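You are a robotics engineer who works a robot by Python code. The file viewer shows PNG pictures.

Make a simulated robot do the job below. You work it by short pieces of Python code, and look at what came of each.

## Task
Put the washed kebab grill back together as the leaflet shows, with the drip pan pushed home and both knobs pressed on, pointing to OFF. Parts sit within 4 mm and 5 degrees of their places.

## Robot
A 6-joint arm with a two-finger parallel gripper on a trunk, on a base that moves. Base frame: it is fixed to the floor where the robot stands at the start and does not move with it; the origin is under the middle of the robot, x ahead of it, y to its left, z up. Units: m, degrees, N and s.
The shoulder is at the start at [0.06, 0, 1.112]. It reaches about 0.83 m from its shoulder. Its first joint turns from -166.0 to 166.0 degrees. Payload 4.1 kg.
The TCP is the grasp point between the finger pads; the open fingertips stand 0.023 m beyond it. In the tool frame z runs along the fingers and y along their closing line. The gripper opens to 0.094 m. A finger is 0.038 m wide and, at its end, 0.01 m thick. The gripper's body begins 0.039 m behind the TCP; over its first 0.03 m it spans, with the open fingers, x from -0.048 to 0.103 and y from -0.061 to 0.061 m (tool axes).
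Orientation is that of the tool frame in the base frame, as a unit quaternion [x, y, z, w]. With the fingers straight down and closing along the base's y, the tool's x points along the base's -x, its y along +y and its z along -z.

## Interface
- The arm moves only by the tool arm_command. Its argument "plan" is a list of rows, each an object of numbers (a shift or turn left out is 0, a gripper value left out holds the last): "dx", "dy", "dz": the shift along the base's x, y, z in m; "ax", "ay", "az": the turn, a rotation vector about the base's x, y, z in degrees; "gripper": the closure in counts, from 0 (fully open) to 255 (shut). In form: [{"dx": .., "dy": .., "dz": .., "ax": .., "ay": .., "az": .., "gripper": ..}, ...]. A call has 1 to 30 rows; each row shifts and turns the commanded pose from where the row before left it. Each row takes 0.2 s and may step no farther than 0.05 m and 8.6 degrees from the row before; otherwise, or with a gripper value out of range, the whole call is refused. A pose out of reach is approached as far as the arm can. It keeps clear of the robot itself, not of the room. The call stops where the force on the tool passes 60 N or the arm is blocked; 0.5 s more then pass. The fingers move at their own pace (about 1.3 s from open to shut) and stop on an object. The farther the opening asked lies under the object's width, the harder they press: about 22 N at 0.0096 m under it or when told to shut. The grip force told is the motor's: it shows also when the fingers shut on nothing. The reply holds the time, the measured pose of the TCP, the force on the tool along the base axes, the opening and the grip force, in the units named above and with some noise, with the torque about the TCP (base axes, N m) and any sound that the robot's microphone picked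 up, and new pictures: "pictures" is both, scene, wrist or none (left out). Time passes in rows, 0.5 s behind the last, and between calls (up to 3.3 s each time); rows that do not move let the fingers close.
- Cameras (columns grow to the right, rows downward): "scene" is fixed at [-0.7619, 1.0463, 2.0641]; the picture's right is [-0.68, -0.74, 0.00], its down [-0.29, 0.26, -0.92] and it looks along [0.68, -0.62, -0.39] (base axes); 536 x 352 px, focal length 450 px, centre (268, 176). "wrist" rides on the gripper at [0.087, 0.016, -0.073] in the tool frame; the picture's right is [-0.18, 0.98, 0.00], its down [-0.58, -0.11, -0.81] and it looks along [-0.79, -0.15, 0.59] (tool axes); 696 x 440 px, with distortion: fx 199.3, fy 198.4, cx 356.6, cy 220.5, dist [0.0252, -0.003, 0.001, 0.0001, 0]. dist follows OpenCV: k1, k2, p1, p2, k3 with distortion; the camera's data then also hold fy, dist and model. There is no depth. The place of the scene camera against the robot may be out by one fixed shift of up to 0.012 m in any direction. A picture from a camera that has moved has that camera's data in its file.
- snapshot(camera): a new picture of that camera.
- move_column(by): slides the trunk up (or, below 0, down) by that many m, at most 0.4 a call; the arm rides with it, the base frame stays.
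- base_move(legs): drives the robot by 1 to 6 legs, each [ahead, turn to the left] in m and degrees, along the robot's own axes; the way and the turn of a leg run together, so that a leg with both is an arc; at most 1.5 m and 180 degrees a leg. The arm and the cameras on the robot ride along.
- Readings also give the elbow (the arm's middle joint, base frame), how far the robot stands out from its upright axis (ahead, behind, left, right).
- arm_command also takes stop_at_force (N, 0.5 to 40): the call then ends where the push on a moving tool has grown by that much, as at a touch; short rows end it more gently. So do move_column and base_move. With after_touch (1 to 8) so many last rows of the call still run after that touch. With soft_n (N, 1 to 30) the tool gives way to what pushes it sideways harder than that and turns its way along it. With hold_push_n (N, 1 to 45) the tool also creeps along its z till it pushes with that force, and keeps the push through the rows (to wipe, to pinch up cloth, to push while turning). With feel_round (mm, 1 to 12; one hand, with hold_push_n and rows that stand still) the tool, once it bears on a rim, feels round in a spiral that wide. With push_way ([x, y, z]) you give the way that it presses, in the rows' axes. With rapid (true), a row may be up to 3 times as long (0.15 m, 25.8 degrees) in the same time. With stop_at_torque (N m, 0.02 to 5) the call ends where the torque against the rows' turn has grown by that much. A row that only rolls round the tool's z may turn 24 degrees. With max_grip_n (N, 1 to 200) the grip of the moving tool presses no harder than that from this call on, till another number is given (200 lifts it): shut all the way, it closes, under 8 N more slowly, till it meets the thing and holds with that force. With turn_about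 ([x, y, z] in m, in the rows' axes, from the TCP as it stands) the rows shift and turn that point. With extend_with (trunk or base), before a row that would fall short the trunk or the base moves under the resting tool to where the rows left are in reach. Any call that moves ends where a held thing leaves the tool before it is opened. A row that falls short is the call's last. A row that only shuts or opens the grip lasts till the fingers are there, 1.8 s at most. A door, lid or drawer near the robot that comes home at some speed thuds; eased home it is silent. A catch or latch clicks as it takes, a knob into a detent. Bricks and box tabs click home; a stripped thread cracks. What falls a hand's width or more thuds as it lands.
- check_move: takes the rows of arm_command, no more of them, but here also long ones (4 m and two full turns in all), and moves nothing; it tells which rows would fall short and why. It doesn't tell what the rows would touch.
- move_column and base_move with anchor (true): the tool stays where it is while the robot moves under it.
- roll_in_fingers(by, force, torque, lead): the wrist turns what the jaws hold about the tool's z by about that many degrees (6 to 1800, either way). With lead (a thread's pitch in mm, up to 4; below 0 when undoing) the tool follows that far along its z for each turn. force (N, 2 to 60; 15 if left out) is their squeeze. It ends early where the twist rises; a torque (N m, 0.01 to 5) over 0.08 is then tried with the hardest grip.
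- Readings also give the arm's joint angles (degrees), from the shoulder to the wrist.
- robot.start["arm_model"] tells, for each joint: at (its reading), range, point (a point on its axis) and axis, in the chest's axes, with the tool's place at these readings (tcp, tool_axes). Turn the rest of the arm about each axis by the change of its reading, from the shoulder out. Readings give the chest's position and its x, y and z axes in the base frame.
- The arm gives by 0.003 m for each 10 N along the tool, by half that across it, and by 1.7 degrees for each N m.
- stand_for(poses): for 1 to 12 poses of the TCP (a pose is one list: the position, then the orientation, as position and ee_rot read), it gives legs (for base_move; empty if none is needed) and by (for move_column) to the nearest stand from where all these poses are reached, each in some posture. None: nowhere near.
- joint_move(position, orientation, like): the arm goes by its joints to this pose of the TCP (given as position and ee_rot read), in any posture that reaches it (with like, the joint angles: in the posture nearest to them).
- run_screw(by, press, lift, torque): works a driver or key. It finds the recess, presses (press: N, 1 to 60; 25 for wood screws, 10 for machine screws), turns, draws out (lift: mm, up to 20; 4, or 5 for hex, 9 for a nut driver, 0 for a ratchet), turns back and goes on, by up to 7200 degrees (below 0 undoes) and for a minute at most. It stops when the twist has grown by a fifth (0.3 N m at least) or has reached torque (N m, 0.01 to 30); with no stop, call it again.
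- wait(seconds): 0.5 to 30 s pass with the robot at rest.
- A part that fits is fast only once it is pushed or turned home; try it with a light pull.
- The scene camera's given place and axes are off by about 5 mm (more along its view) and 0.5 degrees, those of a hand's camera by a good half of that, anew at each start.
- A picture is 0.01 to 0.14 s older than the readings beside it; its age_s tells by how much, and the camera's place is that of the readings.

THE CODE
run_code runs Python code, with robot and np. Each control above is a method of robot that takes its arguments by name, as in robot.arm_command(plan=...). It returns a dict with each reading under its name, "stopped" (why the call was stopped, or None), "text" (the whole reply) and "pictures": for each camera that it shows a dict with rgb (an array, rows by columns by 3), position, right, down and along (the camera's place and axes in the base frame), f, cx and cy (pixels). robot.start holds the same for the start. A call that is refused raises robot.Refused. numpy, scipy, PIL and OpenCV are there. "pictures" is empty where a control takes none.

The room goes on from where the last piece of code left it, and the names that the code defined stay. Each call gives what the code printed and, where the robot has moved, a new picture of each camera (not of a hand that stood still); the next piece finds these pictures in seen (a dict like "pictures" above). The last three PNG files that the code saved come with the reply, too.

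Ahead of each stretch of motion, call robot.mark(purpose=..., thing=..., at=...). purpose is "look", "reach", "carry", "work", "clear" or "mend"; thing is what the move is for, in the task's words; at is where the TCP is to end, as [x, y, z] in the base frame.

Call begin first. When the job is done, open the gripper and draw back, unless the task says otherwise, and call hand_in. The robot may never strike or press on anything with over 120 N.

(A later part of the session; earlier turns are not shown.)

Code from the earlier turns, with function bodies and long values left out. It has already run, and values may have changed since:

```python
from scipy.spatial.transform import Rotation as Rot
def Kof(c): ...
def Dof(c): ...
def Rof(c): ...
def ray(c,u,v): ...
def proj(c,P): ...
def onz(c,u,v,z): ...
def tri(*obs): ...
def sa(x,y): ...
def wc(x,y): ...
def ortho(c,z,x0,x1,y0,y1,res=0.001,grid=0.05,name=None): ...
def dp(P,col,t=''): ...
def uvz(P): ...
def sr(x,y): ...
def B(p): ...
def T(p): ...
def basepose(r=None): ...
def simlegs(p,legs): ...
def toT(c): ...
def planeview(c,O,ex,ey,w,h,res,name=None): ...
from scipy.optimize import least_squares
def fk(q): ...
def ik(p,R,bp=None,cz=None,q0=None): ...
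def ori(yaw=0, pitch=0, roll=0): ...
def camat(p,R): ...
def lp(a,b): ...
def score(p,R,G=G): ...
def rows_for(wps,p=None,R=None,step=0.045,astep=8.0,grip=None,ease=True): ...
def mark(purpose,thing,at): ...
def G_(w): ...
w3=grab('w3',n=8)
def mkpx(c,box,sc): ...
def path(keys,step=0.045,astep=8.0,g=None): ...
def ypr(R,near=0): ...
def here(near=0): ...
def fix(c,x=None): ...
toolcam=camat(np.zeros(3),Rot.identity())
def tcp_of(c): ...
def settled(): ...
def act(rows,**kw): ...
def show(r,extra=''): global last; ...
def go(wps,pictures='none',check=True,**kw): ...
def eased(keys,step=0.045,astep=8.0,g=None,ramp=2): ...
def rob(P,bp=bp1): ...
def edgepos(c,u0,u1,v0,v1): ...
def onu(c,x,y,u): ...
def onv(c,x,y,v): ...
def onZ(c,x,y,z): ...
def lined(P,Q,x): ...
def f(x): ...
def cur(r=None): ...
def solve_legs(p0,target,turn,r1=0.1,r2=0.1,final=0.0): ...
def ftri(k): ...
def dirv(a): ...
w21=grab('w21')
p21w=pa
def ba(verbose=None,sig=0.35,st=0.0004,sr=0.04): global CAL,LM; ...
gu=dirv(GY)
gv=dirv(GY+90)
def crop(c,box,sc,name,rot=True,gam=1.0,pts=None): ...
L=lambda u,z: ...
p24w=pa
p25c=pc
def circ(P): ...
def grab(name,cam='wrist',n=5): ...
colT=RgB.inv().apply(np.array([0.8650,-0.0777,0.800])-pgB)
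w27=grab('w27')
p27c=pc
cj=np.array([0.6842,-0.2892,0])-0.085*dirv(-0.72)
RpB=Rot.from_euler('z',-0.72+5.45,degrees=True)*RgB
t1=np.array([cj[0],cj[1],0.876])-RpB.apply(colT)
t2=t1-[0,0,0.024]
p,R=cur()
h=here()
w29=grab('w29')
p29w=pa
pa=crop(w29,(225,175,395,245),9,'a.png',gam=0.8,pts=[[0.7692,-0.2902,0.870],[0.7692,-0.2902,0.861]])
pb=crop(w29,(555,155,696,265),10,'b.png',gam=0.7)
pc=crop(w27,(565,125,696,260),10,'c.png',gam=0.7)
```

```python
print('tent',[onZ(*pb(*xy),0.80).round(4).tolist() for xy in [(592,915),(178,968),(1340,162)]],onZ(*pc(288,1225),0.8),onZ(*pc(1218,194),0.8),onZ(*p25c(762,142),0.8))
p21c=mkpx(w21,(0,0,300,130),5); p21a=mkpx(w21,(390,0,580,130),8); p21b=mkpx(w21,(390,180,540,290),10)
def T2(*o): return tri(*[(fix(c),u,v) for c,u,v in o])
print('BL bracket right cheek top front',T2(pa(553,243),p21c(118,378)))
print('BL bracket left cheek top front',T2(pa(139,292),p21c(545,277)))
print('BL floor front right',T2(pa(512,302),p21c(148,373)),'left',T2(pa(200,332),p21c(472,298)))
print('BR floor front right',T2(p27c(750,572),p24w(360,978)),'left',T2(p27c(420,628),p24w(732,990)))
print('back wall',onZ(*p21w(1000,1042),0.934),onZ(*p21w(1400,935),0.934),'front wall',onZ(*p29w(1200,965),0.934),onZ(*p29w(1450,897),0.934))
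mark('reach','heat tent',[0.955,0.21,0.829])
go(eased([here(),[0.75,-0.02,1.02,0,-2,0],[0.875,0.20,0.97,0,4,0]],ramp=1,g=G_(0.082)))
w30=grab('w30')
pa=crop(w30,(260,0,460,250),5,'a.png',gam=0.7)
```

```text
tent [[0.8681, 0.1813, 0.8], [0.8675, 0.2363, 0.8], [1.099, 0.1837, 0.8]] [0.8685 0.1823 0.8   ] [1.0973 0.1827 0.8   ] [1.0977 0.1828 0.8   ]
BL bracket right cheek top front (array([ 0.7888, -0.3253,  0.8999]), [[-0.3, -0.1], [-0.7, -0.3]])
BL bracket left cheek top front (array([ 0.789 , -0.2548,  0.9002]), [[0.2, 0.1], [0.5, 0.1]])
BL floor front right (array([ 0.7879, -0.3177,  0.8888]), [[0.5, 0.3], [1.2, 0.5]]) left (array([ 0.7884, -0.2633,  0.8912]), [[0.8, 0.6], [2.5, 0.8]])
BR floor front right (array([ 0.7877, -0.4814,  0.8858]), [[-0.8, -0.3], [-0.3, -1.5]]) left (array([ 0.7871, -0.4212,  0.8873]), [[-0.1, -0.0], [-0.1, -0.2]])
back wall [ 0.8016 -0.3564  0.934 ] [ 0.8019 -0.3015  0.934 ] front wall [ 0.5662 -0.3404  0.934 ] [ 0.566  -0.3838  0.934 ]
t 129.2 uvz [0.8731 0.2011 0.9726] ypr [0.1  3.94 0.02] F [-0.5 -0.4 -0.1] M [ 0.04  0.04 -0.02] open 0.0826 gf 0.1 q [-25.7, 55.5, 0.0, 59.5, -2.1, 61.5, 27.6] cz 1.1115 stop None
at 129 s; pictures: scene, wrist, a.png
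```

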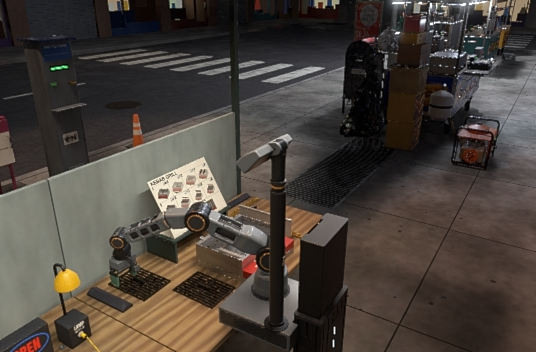

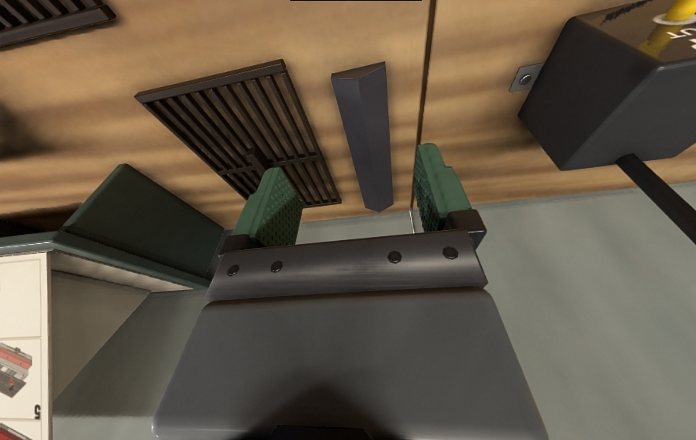

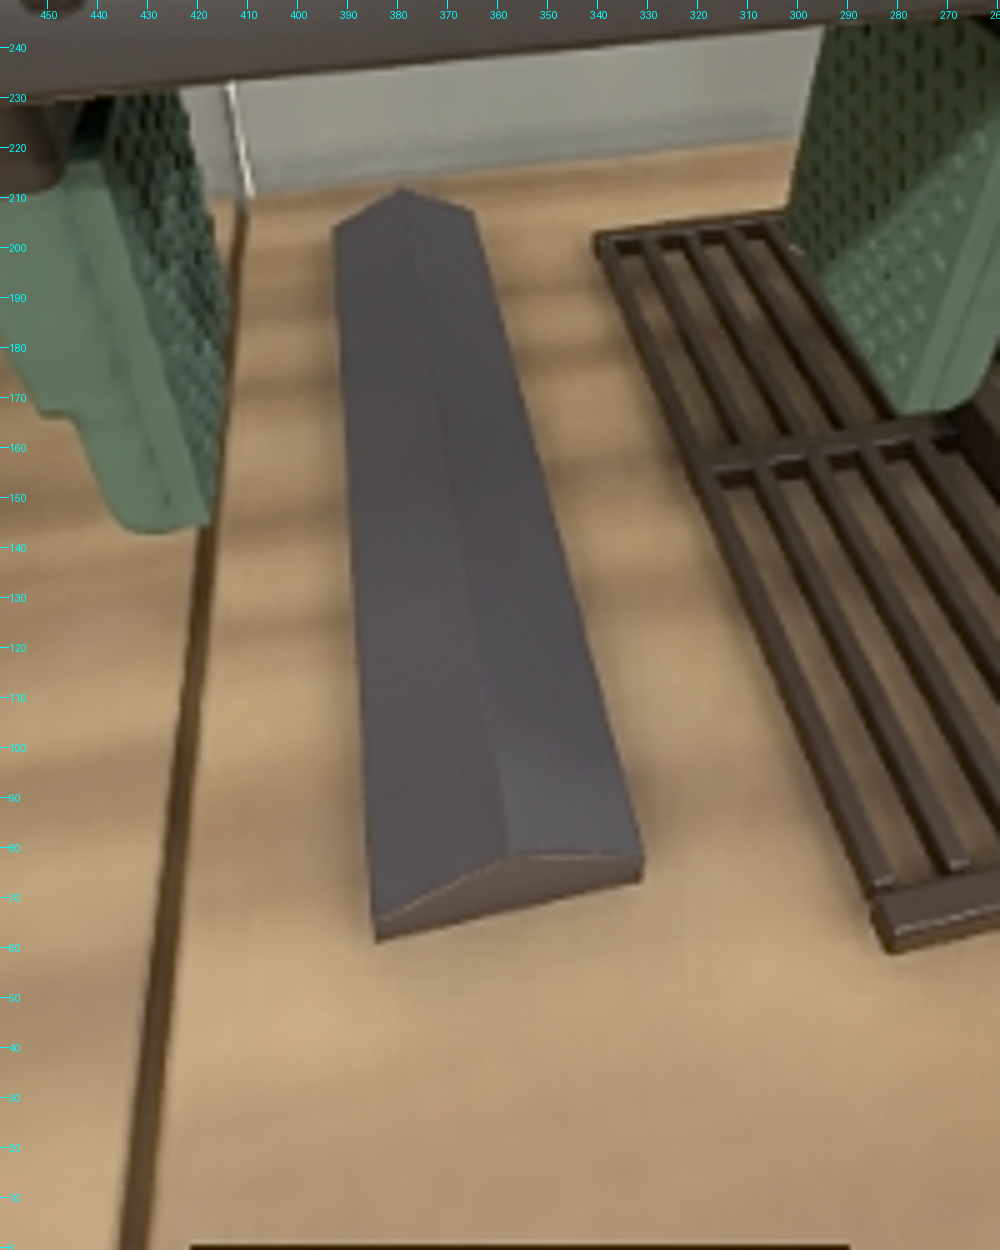

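```python
NL=onZ(*pa(375,943),0.80); NR=onZ(*pa(643,880),0.80); print(NL,NR,onu(*pa(505,857),0.868),onu(*pa(372,920),0.868))
FL=onZ(*pa(331,229),0.810); FR=onZ(*pa(474,212),0.810); print(FL,FR)
aT=np.degrees(np.arctan2(*((FL+FR)/2-(NL+NR)/2)[1::-1])); print(aT)
n0=(NL+NR)/2; gT=n0+0.087*dirv(aT); gT[2]=0.8292; print(gT)
go(eased([here(),[gT[0]-0.02,gT[1],0.895,aT,16,0],[gT[0]-0.004,gT[1],0.85,aT,19,0]],step=0.035,ramp=1))
go([(gT,ori(aT,19))],step=0.006,stop_at_force=4)
p,R=cur(); print(p,ypr(R),'lowest corner',(p+R.apply([0.018,0,0.023])))
```

```text
[0.8697 0.2376 0.8   ] [0.87   0.1816 0.8   ] [0.868  0.2108 0.8283] [0.868  0.237  0.8149]
[1.0992 0.2392 0.81  ] [1.0991 0.1829 0.81  ]
0.3640741104257072
[0.9569 0.2102 0.8292]
t 130.7 uvz [0.9548 0.2103 0.851 ] ypr [ 0.16 19.14 -0.39] F [ 0.3  0.3 -0.2] M [-0.01 -0.01  0.  ] open 0.0826 gf 0.0 q [-25.0, 80.7, 0.0, 34.3, -11.5, 48.4, 32.3] cz 1.1115 stop None 
t 132.0 uvz [0.9584 0.2109 0.8293] ypr [ 0.87 19.27 -0.42] F [ 0.8 -0.3  1.1] M [-0.02 -0.    0.01] open 0.0826 gf 0.1 q [-24.8, 86.1, 0.0, 27.1, -11.0, 50.0, 31.1] cz 1.1115 stop None 
[0.9556 0.2107 0.8279] [np.float64(0.7013080995651714), np.float64(19.070005362320675), np.float64(-0.32310342243739004)] lowest corner [0.9461 0.2104 0.8003]
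at 132 s; pictures: scene, wrist
```

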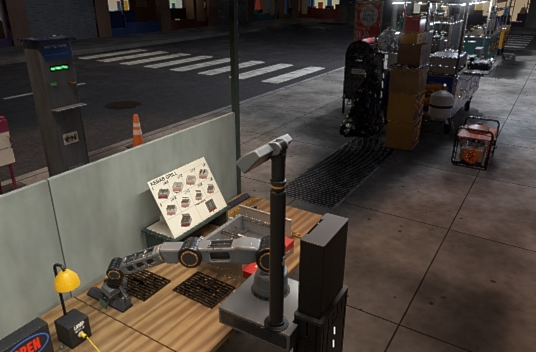

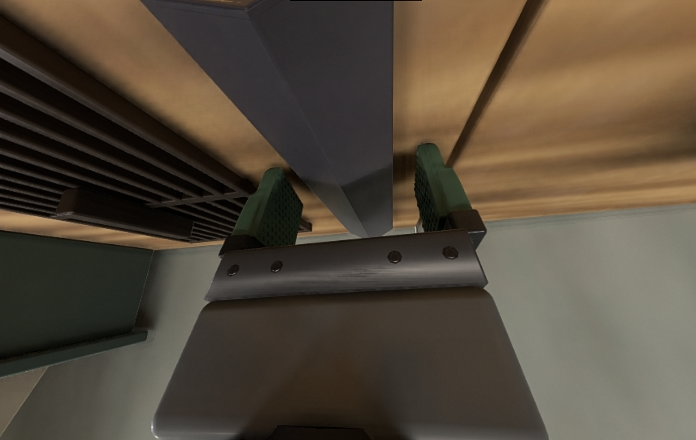

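```python
act([dict(z=0.0007),dict(g=255)])
w31=grab('w31'); pgT,RgT=tcp_of(w31); print(pgT,ypr(RgT))
mark('carry','heat tent',[0.655,-0.289,0.917])
act([dict(z=0.006),dict(z=0.012,u=-0.002),dict(z=0.015,u=-0.004),{},{}])
w32=grab('w32')
a=w31['rgb'].astype(float).mean(2); b=w32['rgb'].astype(float).mean(2)
c=dict(w32); c['rgb']=np.stack([a,b,b],2).clip(0,255).astype(np.uint8)
pa=crop(c,(120,0,430,250),4.5,'a.png',gam=0.6)
pb=crop(w32,(120,0,430,250),4.5,'b.png',gam=0.6)
```

```text
t 133.5 uvz [0.9584 0.2102 0.8307] ypr [ 0.55 18.86  0.05] F [-0.4 -0.7  0.8] M [0.03 0.12 0.  ] open 0.0557 gf 22.1 q [-24.7, 86.2, 0.0, 26.8, -10.4, 50.2, 30.7] cz 1.1115 stop None 
[0.9577 0.211  0.8292] [np.float64(0.7111540727311452), np.float64(18.89231591929417), np.float64(0.05104773706424048)]
t 134.6 uvz [0.951  0.2085 0.8604] ypr [ 0.67 18.85  0.03] F [-0.3  0.1 -2.6] M [-0.02  0.06 -0.01] open 0.0557 gf 22.1 q [-24.9, 77.4, 0.0, 38.6, -10.9, 47.4, 31.6] cz 1.1114 stop None 
   >> mean force: [-0.03, 0.07, -1.57]
at 135 s; pictures: scene, wrist, a.png, b.png
```

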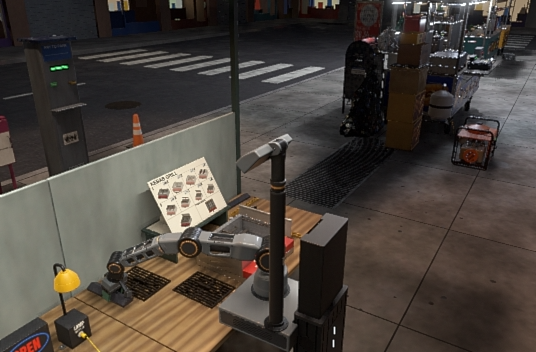

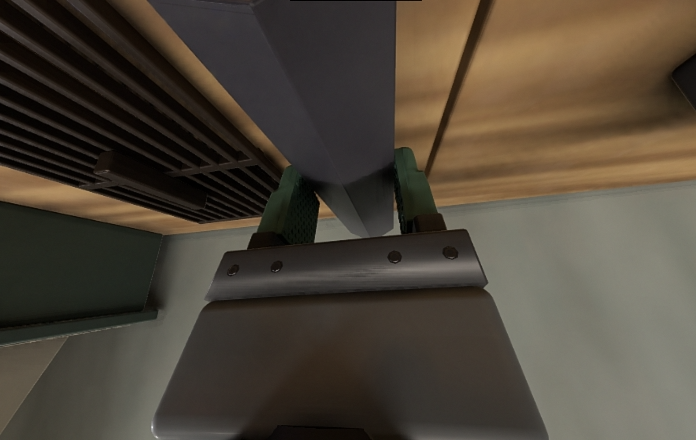

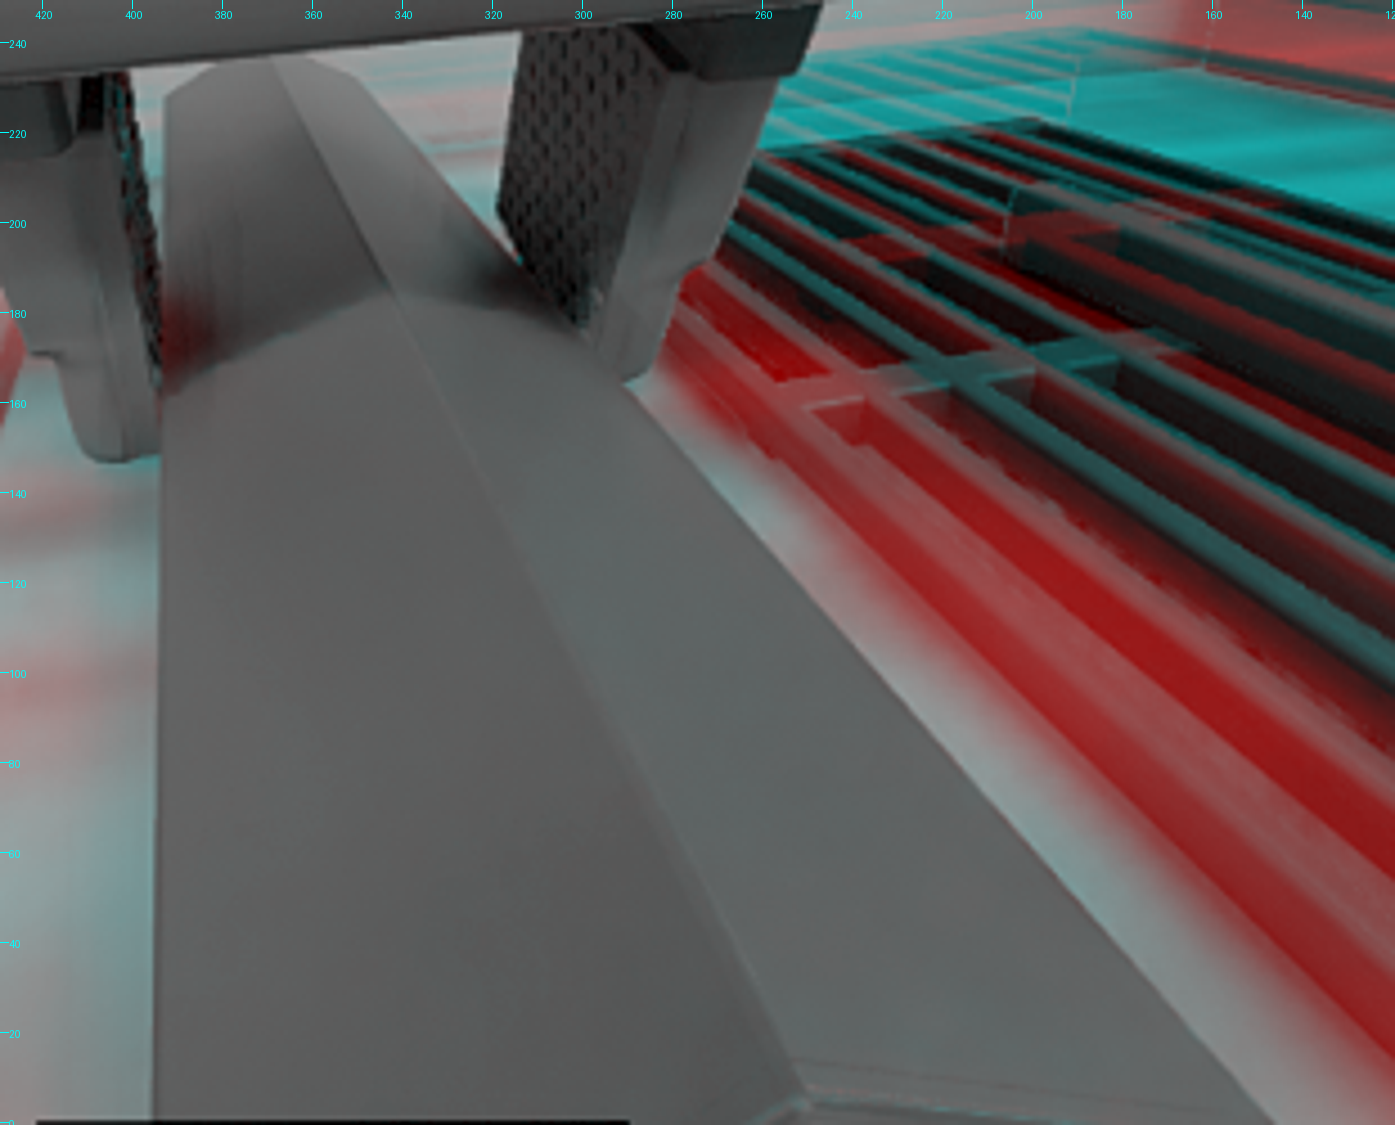

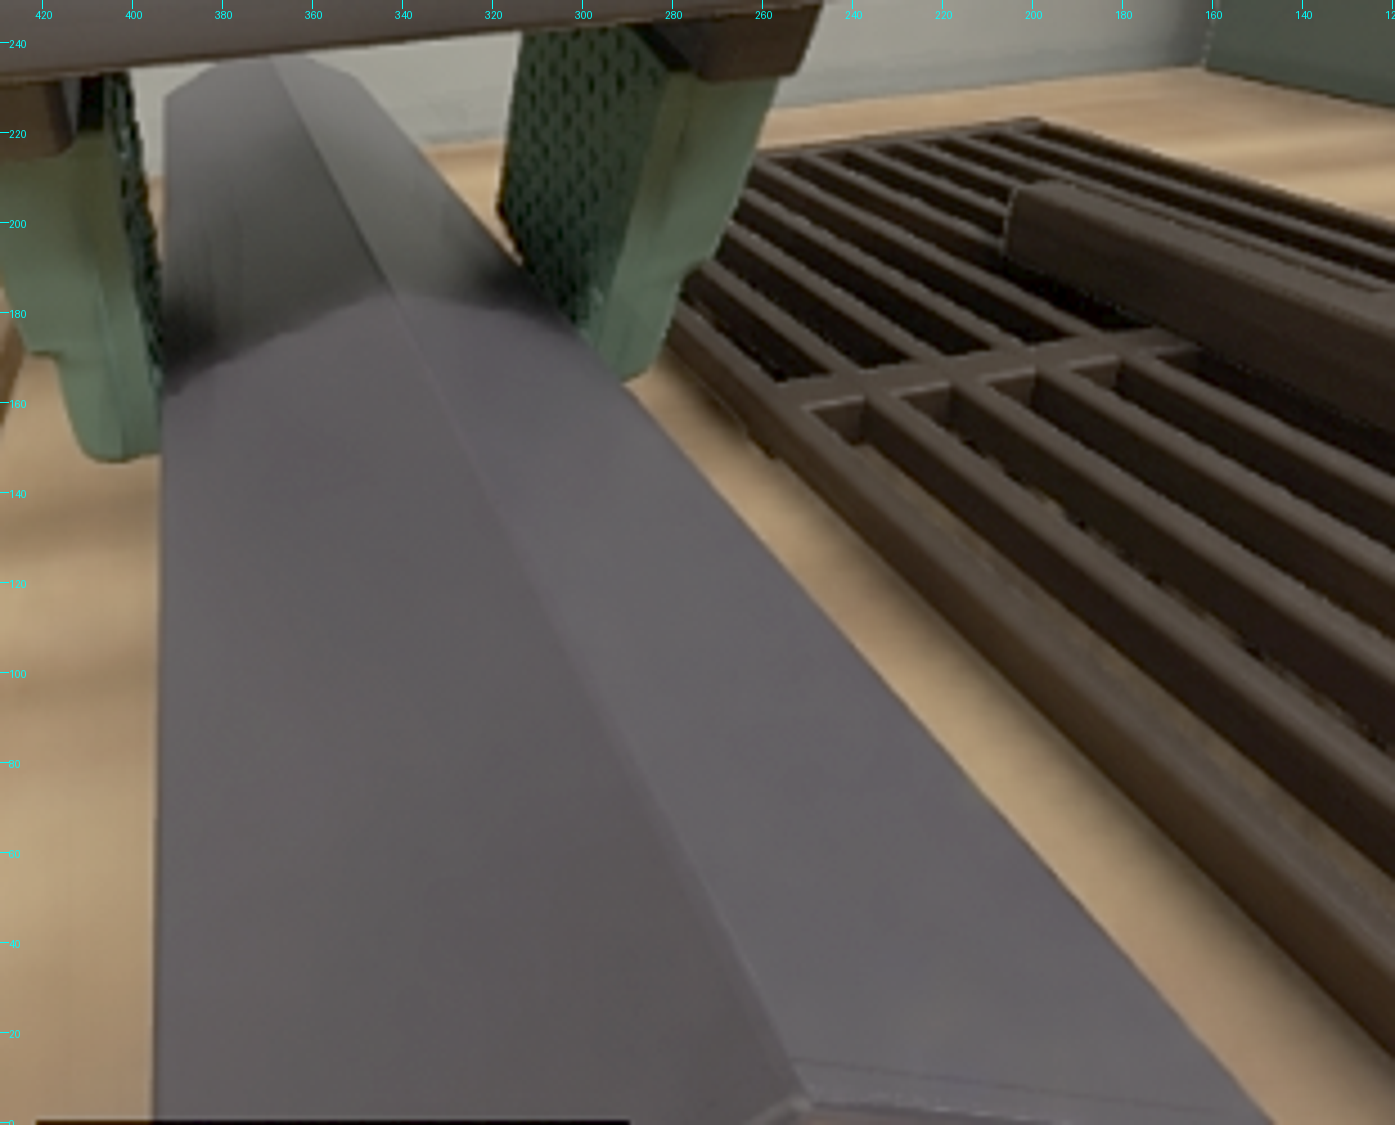

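```python
x=pb(806,1104)[1:]
o,d=ray(fix(toolcam),*x); e1=o+d*(0-o[1])/d[1]; print('y=0:',e1,pgT+RgT.apply(e1),' z:',onZ(w31,*x,0.824),onZ(w31,*x,0.826))
cT=RgT.inv().apply(np.array([0.8694,0.2100,0.80])+0.115*dirv(0.6)-pgT); print(cT)
RpT=Rot.from_euler('z',-0.72-0.71,degrees=True)*RgT; a=ypr(RpT)
seatL=np.array([0.6841,-0.2892,0.888]); tgt=seatL+[0,0,0.058]-RpT.apply(cT); print(tgt,a)
h=here()
wp=eased([h,[0.87,0.16,0.95,0,19,0],[0.73,-0.03,1.005,0,19,0],[0.665,-0.23,1.005]+a,list(tgt)+a],step=0.04,ramp=2); print(len(wp))
go(wp); w33=grab('w33'); p,R=tcp_of(w33); print(p,ypr(R),'centre',p+R.apply(cT))
```

```text
y=0: [ 0.0862  0.     -0.0237] [0.8685 0.2098 0.8238]  z: [0.8684 0.2099 0.824 ] [0.8675 0.2107 0.826 ]
[-0.0158 -0.0001  0.0363]
[ 0.6574 -0.2888  0.9752] [np.float64(-0.7188459272688545), np.float64(18.892315919294155), np.float64(0.051047737064240525)]
19
t 138.9 uvz [ 0.6594 -0.2882  0.975 ] ypr [-0.72 19.17 -0.01] F [-0.4  0.2 -2.1] M [-0.01  0.03  0.01] open 0.0557 gf 21.7 q [39.8, 17.6, 0.0, 127.4, 31.7, 22.7, -66.1] cz 1.1115 stop None 
[ 0.6603 -0.2882  0.975 ] [np.float64(-0.7071469371713743), np.float64(19.11980295263329), np.float64(0.1362284427428699)] centre [ 0.6872 -0.2886  0.9459]
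at 139 s; pictures: scene, wrist
```

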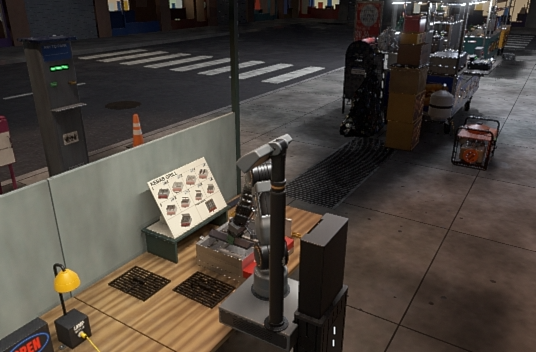

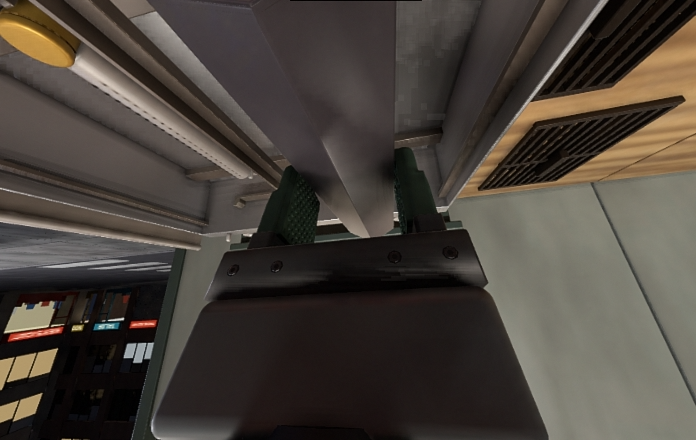

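```python
c0=seatL+[0.0006,0,0]
go([(c0+[0,0,0.050]-RpT.apply(cT),RpT,dict(step=0.002)),(c0+[0,0,-0.005]-RpT.apply(cT),RpT)],step=0.005,stop_at_force=4)
p,R=cur(); print(p,ypr(R),'centre',p+R.apply(cT))
```

```text
t 141.5 uvz [ 0.6576 -0.2882  0.9497] ypr [-0.94 19.01 -0.19] F [-0.7 -0.5 -1.6] M [-0.   -0.01  0.03] open 0.0557 gf 21.5 q [39.8, 21.4, 0.0, 128.3, 37.8, 18.6, -72.6] cz 1.1114 stop stopped in row 11: the force on the tool changed by as much as was asked; the commanded po 
[ 0.6565 -0.2872  0.9482] [np.float64(-0.844607515114475), np.float64(19.020776059999246), np.float64(-0.1639132596378398)] centre [ 0.6833 -0.2878  0.9191]
at 142 s; pictures: scene, wrist
```

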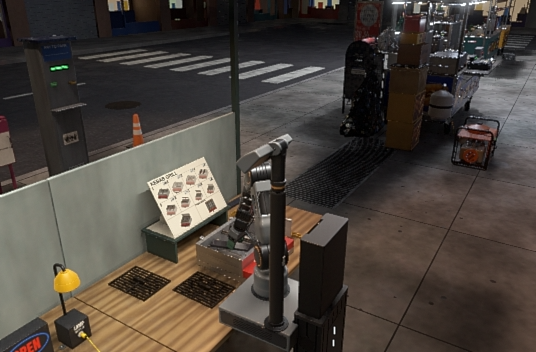

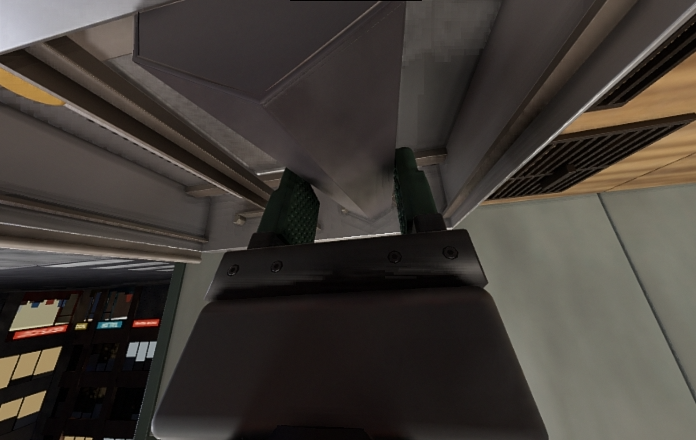

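```python
w34=grab('w34'); p,R=tcp_of(w34)
pa=crop(w34,(0,0,460,260),3.2,'a.png',gam=0.6)
pb=crop(w34,(90,0,300,120),7,'b.png',gam=0.5)
```

```text
at 142 s; pictures: a.png, b.png
```

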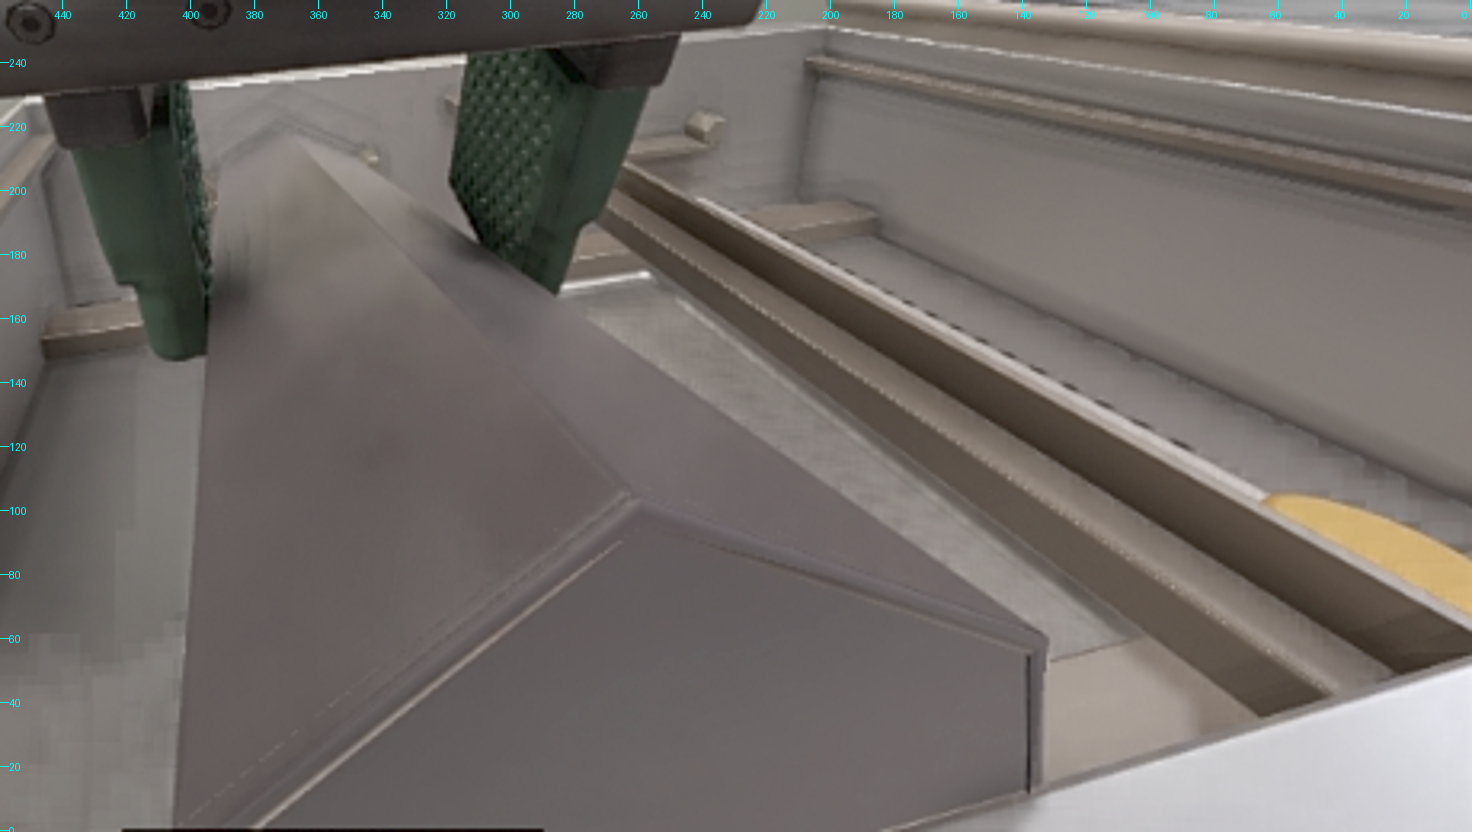

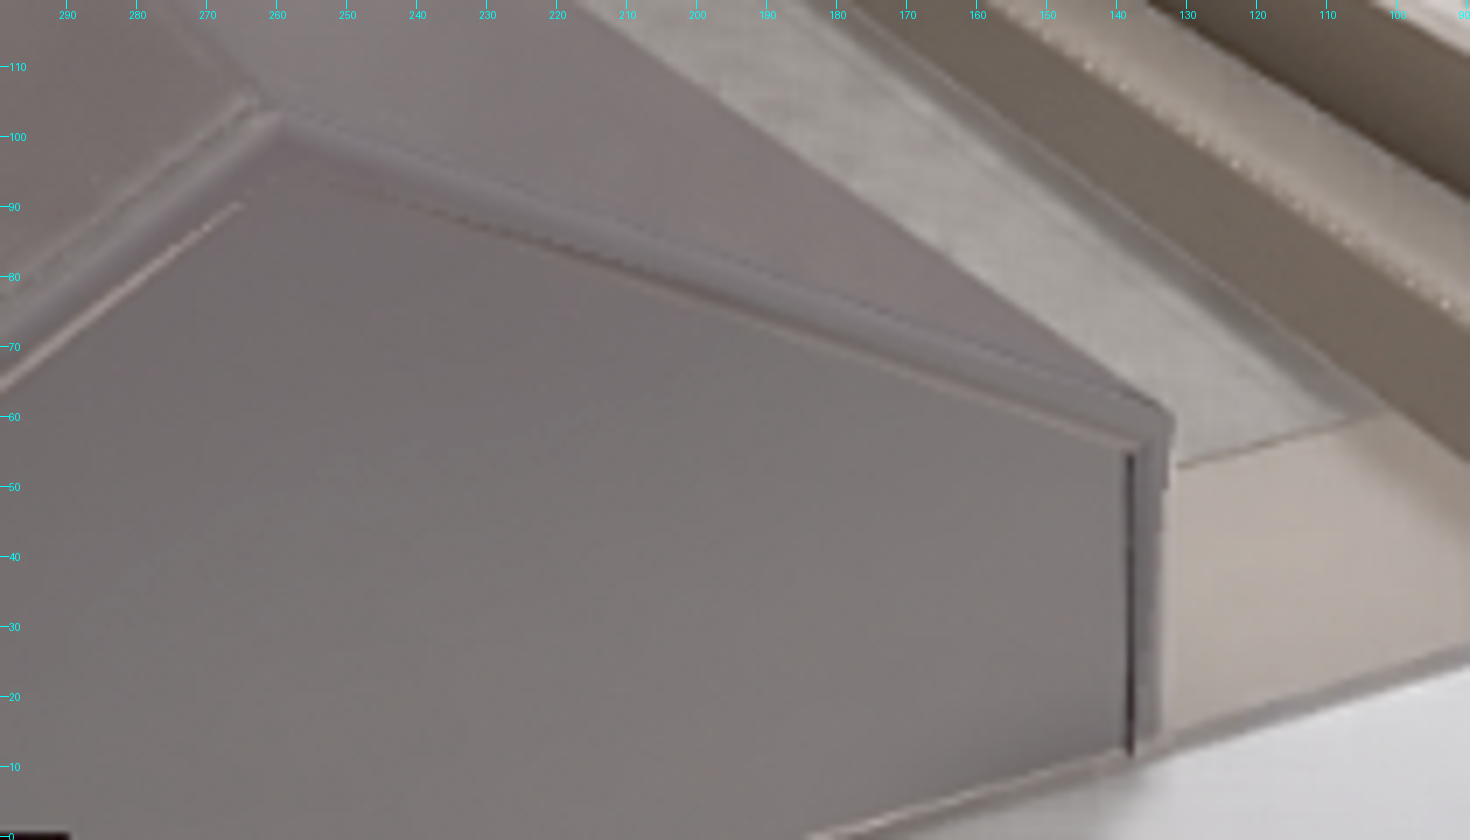

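```python
print('near bottom',onZ(*pb(1145,750),0.9345),'far ridge',onv(*pa(297,137),-0.289))
mark('mend','heat tent',[0.66,-0.289,0.917])
act([dict(u=0.002,z=0.001,v=-0.0007),dict(u=0.0015,v=-0.0007),{}])
p,R=cur(); print(p)
w35=grab('w35'); pb=crop(w35,(90,0,300,120),7,'b.png',gam=0.5)
```

```text
near bottom [ 0.5669 -0.3135  0.9345] far ridge [ 0.7511 -0.289   0.9252]
t 142.3 uvz [ 0.6602 -0.2896  0.9509] ypr [-0.61 18.8  -0.1 ] F [-0.4  0.7 -3. ] M [0.09 0.08 0.14] open 0.0557 gf 21.7 q [39.8, 21.6, 0.0, 127.4, 36.4, 19.3, -71.2] cz 1.1115 stop None 
[ 0.6589 -0.2908  0.9493]
at 142 s; pictures: scene, wrist, b.png
```

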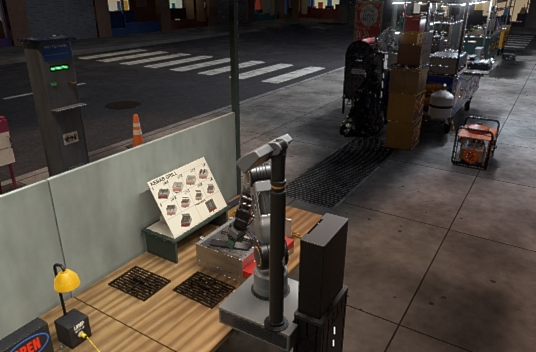

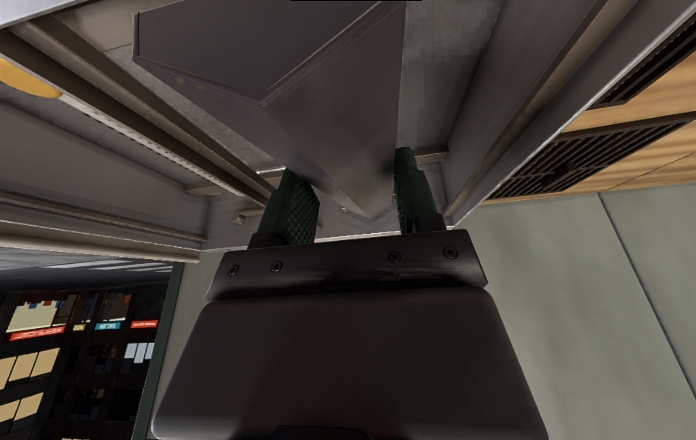

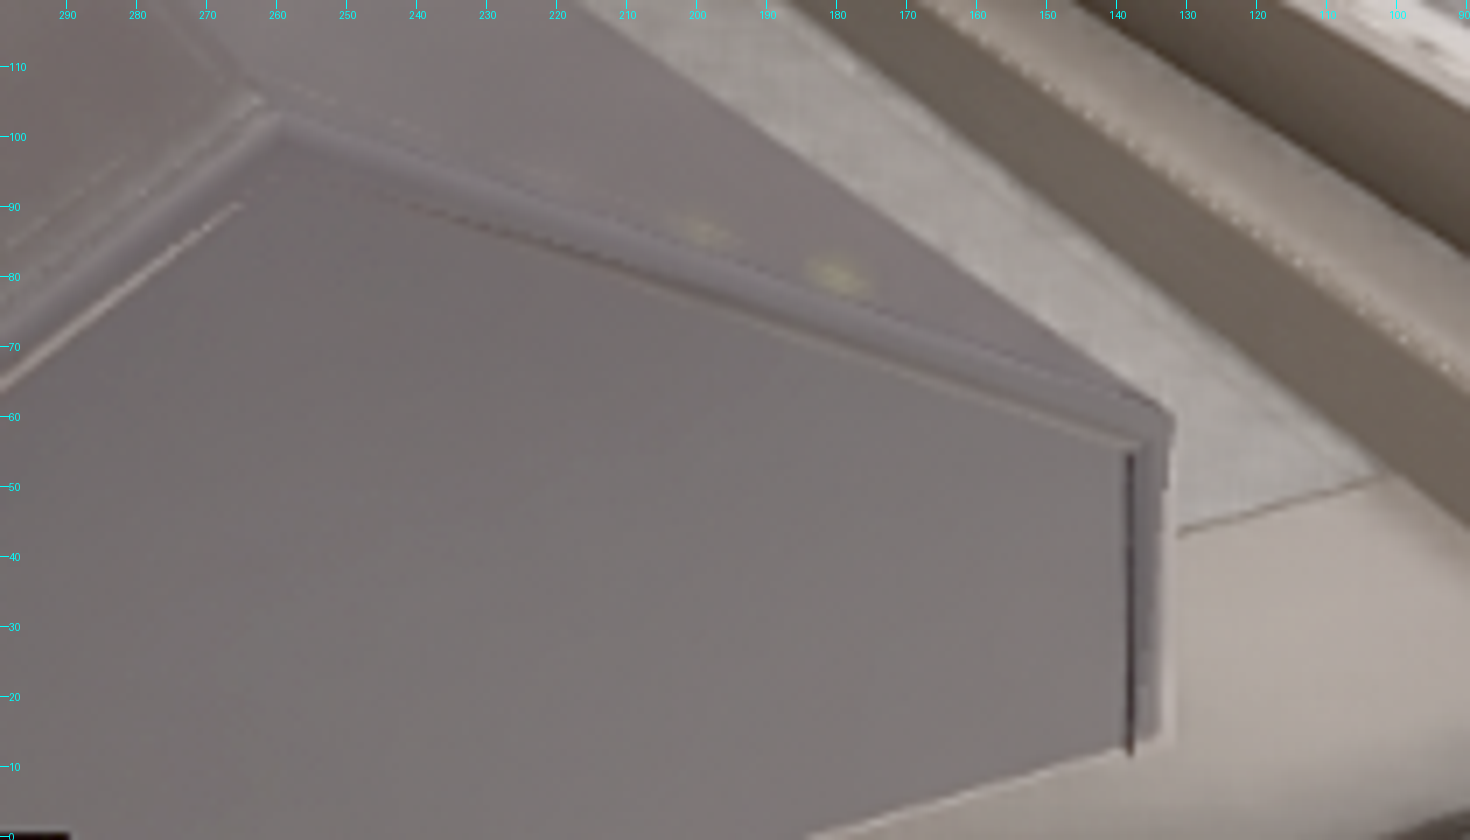

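```python
p,R=cur()
go([(p+[0.0003,0.001,-0.036],None)],step=0.003,stop_at_force=7)
p,R=cur(); print(p,ypr(R),'centre',p+R.apply(cT))
w36=grab('w36'); pa=crop(w36,(0,0,460,260),3.2,'a.png',gam=0.6)
```

```text
t 145.5 uvz [ 0.6613 -0.2901  0.92  ] ypr [-0.89 19.35 -0.36] F [-0.6  0.5 -2.5] M [-0.03  0.07  0.01] open 0.0557 gf 21.7 q [39.6, 26.7, 0.0, 127.3, 48.4, 15.3, -83.4] cz 1.1113 stop stopped in row 13: the force on the tool changed by as much as was asked; the commanded po 
[ 0.6603 -0.2896  0.9198] [np.float64(-0.8839398197355931), np.float64(19.214726532391012), np.float64(-0.20256531581559126)] centre [ 0.6872 -0.2903  0.8907]
at 146 s; pictures: scene, wrist, a.png
```

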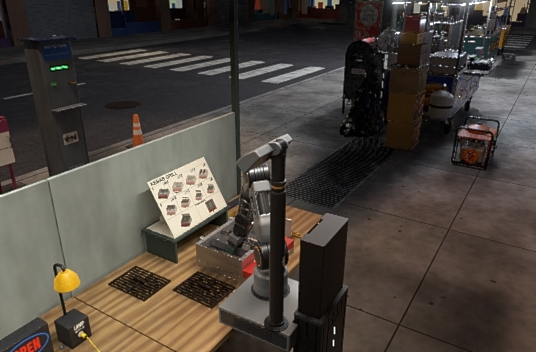

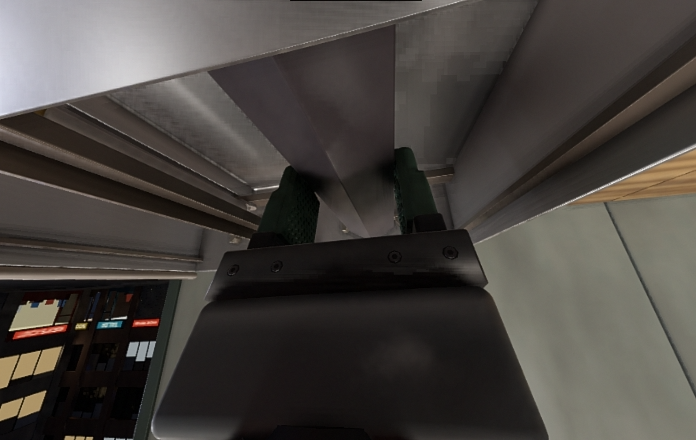

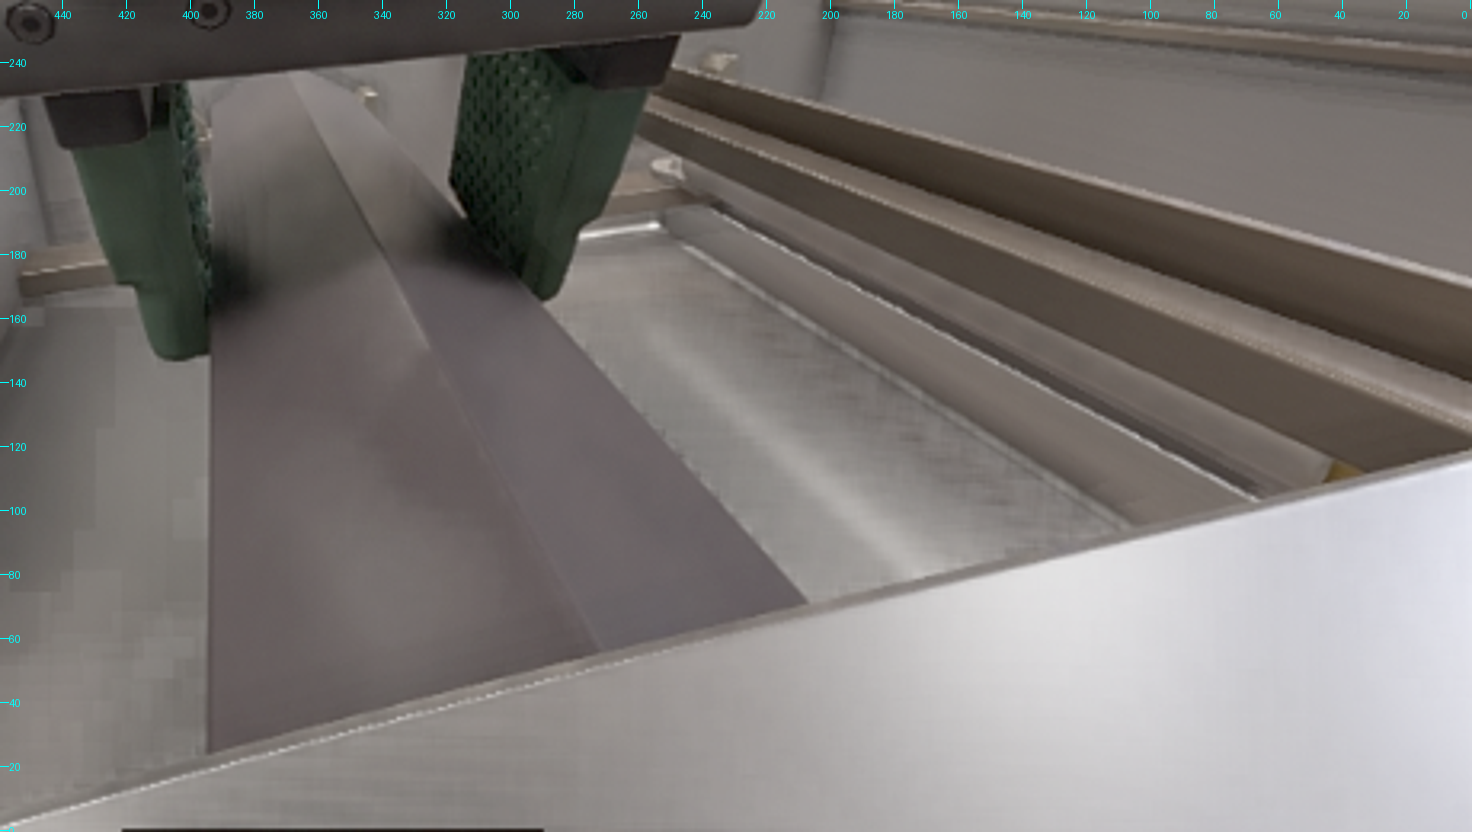

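```python
mark('clear','heat tent',[0.68,-0.25,1.04])
act([dict(z=-0.0007),dict(g=G_(0.072))])
h=here()
go(eased([h,[h[0]-0.006,h[1],0.965,h[3],17,0],[0.66,-0.265,1.04,4,-4,0]],ramp=1,step=0.04))
w37=grab('w37')
tentbox=lambda c,z=0.888:[np.array([c[0],c[1],z])+a*gu+b*gv+[0,0,hh] for a in(-.115,.115) for b,hh in((-.028,.0105),(0,.024),(.028,.0105))]
pa=crop(w37,(200,0,460,250),5,'a.png',gam=0.7,pts=tentbox(seatL))
p3a=mkpx(w3,(60,0,300,130),6)
print('right tent',[onZ(*p3a(*xy),0.80).round(4).tolist() for xy in [(428,396),(893,278)]],[onZ(*p3a(*xy),0.8105).round(4).tolist() for xy in [(313,261),(745,165),(893,260)]])
print('table corner',onZ(*p3a(705,130),0.8),'post',onZ(*p3a(625,145),0.8))
```

```text
t 146.4 uvz [ 0.6612 -0.2898  0.9174] ypr [-0.91 19.22 -0.34] F [0.1 0.5 0.1] M [ 0.   -0.02 -0.03] open 0.0713 gf 0.1 q [39.6, 26.9, 0.0, 127.3, 48.7, 15.2, -83.7] cz 1.1115 stop None 
t 148.0 uvz [ 0.6605 -0.2639  1.0422] ypr [ 4.27 -4.13 -0.31] F [ 0.9 -0.7 -0.5] M [-0.01  0.02  0.01] open 0.0713 gf 0.0 q [30.5, 14.6, 0.0, 114.9, -3.2, 53.8, -31.7] cz 1.1115 stop None 
right tent [[1.0547, -0.7648, 0.8], [1.0414, -0.9925, 0.8]] [[1.1093, -0.7638, 0.8105], [1.0953, -0.9915, 0.8105], [1.0402, -0.989, 0.8105]]
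table corner [ 1.1261 -1.0136  0.8   ] post [ 1.1299 -0.9676  0.8   ]
at 148 s; pictures: scene, wrist, a.png
```

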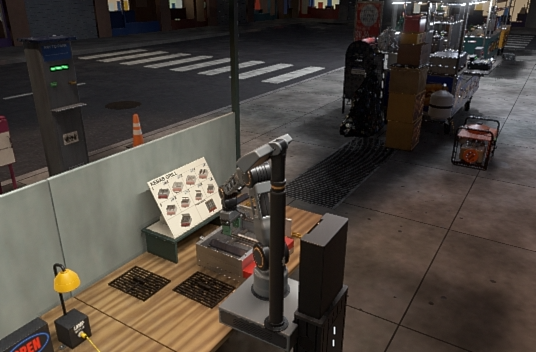

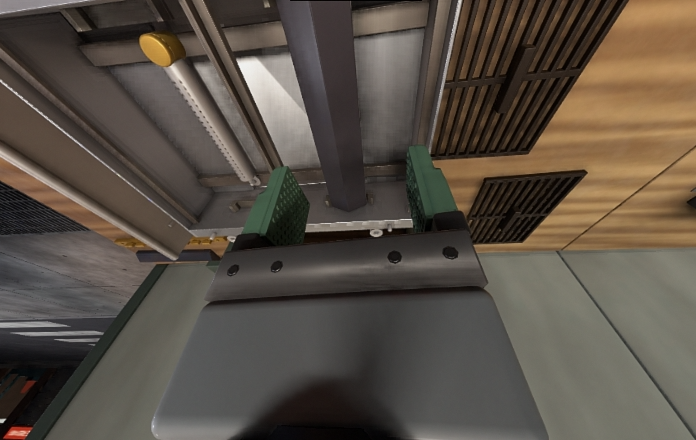

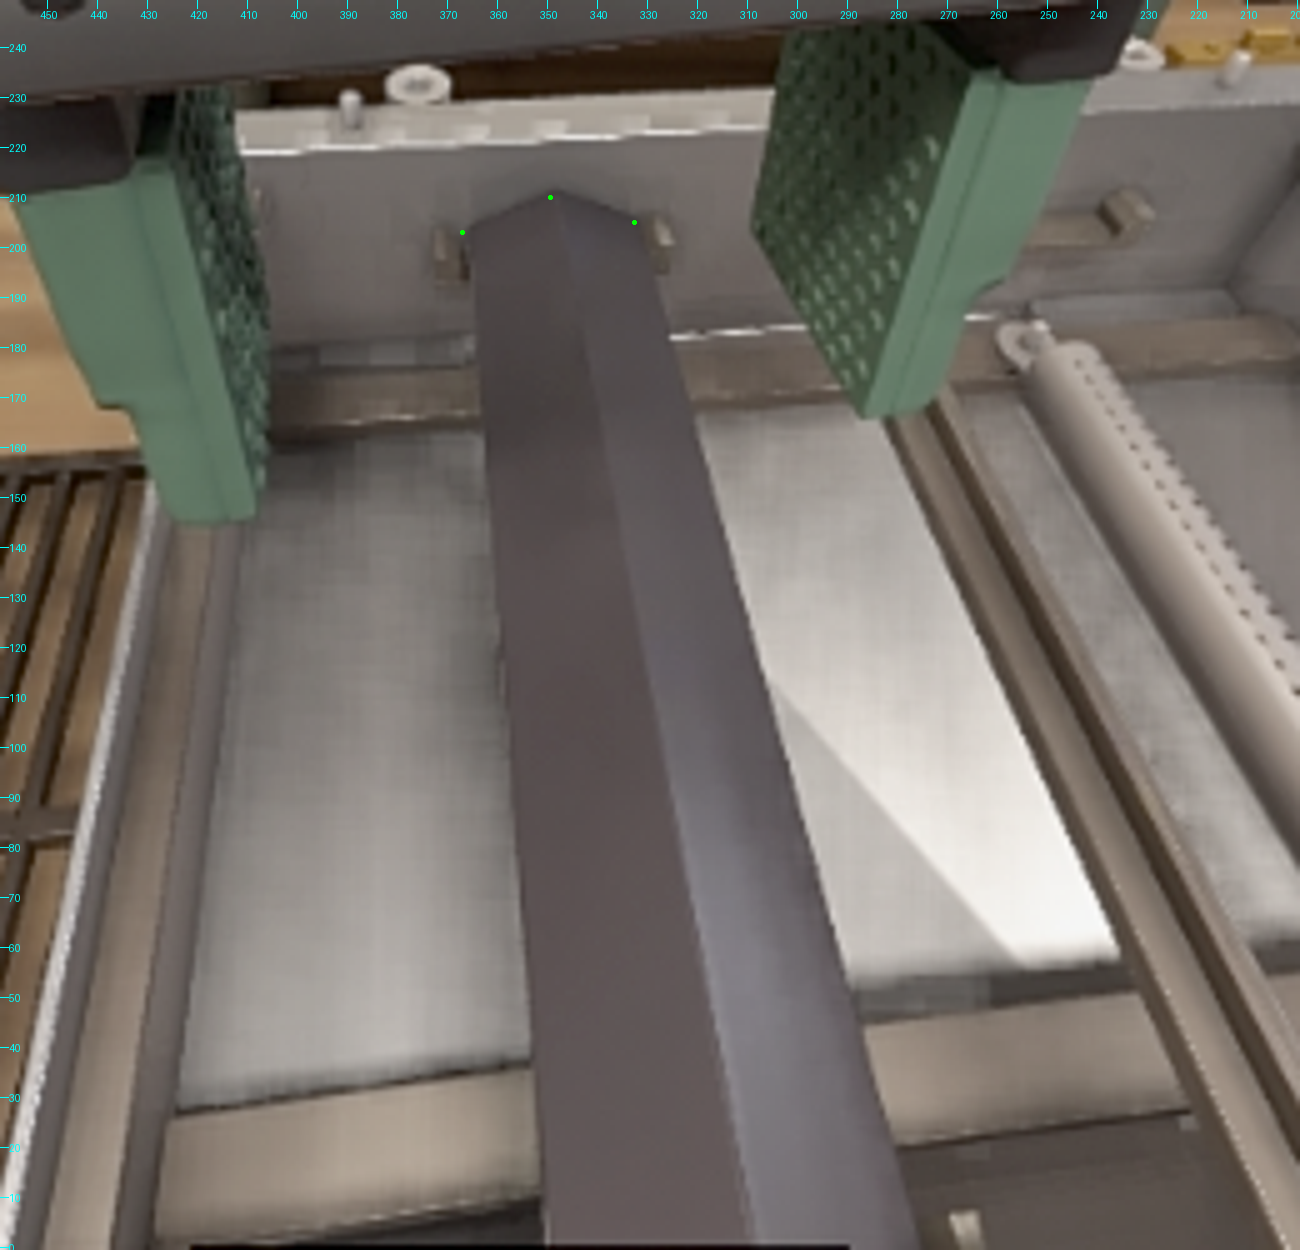

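```python
tc=fix(toolcam)
for px in [(503,229),(496,210),(207,258),(215,237)]:
    o,d=ray(tc,*px); print(px,[(o+d*(x-o[0])/d[0]).round(3).tolist() for x in(0.015,0.02)])
bp=basepose(); print(bp)
def mk(x): return [[-0.251,-90-bp[2]],[x[0],0],[0.236,90],[x[1],0]]
so=least_squares(lambda x:(simlegs(bp,mk(x))-[0.58,-1.31,0])[:2],[1.2,0.3]); legs=[[round(float(a),3),round(float(b),2)] for a,b in mk(so.x)]; print(legs)
mark('reach','heat tent',[1.073,-0.915,0.827])
r=robot.base_move(legs=legs); show(r); print(basepose())
w38=grab('w38')
```

```text
(503, 229) [[0.015, 0.064, -0.035], [0.02, 0.061, -0.038]]
(496, 210) [[0.015, 0.065, -0.026], [0.02, 0.062, -0.029]]
(207, 258) [[0.015, -0.066, -0.036], [0.02, -0.06, -0.039]]
(215, 237) [[0.015, -0.068, -0.024], [0.02, -0.062, -0.028]]
[ 0.2675 -0.0696  1.1267]
[[-0.251, -91.13], [1.248, 0.0], [0.236, 90.0], [0.323, 0.0]]
t 163.8 uvz [ 0.9302 -1.5416  1.0405] ypr [ 0.9  -4.08 -0.2 ] F [0.2 0.3 1.2] M [ 0.05 -0.02  0.01] open 0.0713 gf 0.0 q [30.6, 14.7, 0.0, 114.8, -3.0, 53.8, -31.8] cz 1.1122 stop None 
   >> cut short: leg 1, 3
[ 0.5497 -1.324  -2.2014]
at 164 s; pictures: scene, wrist
```

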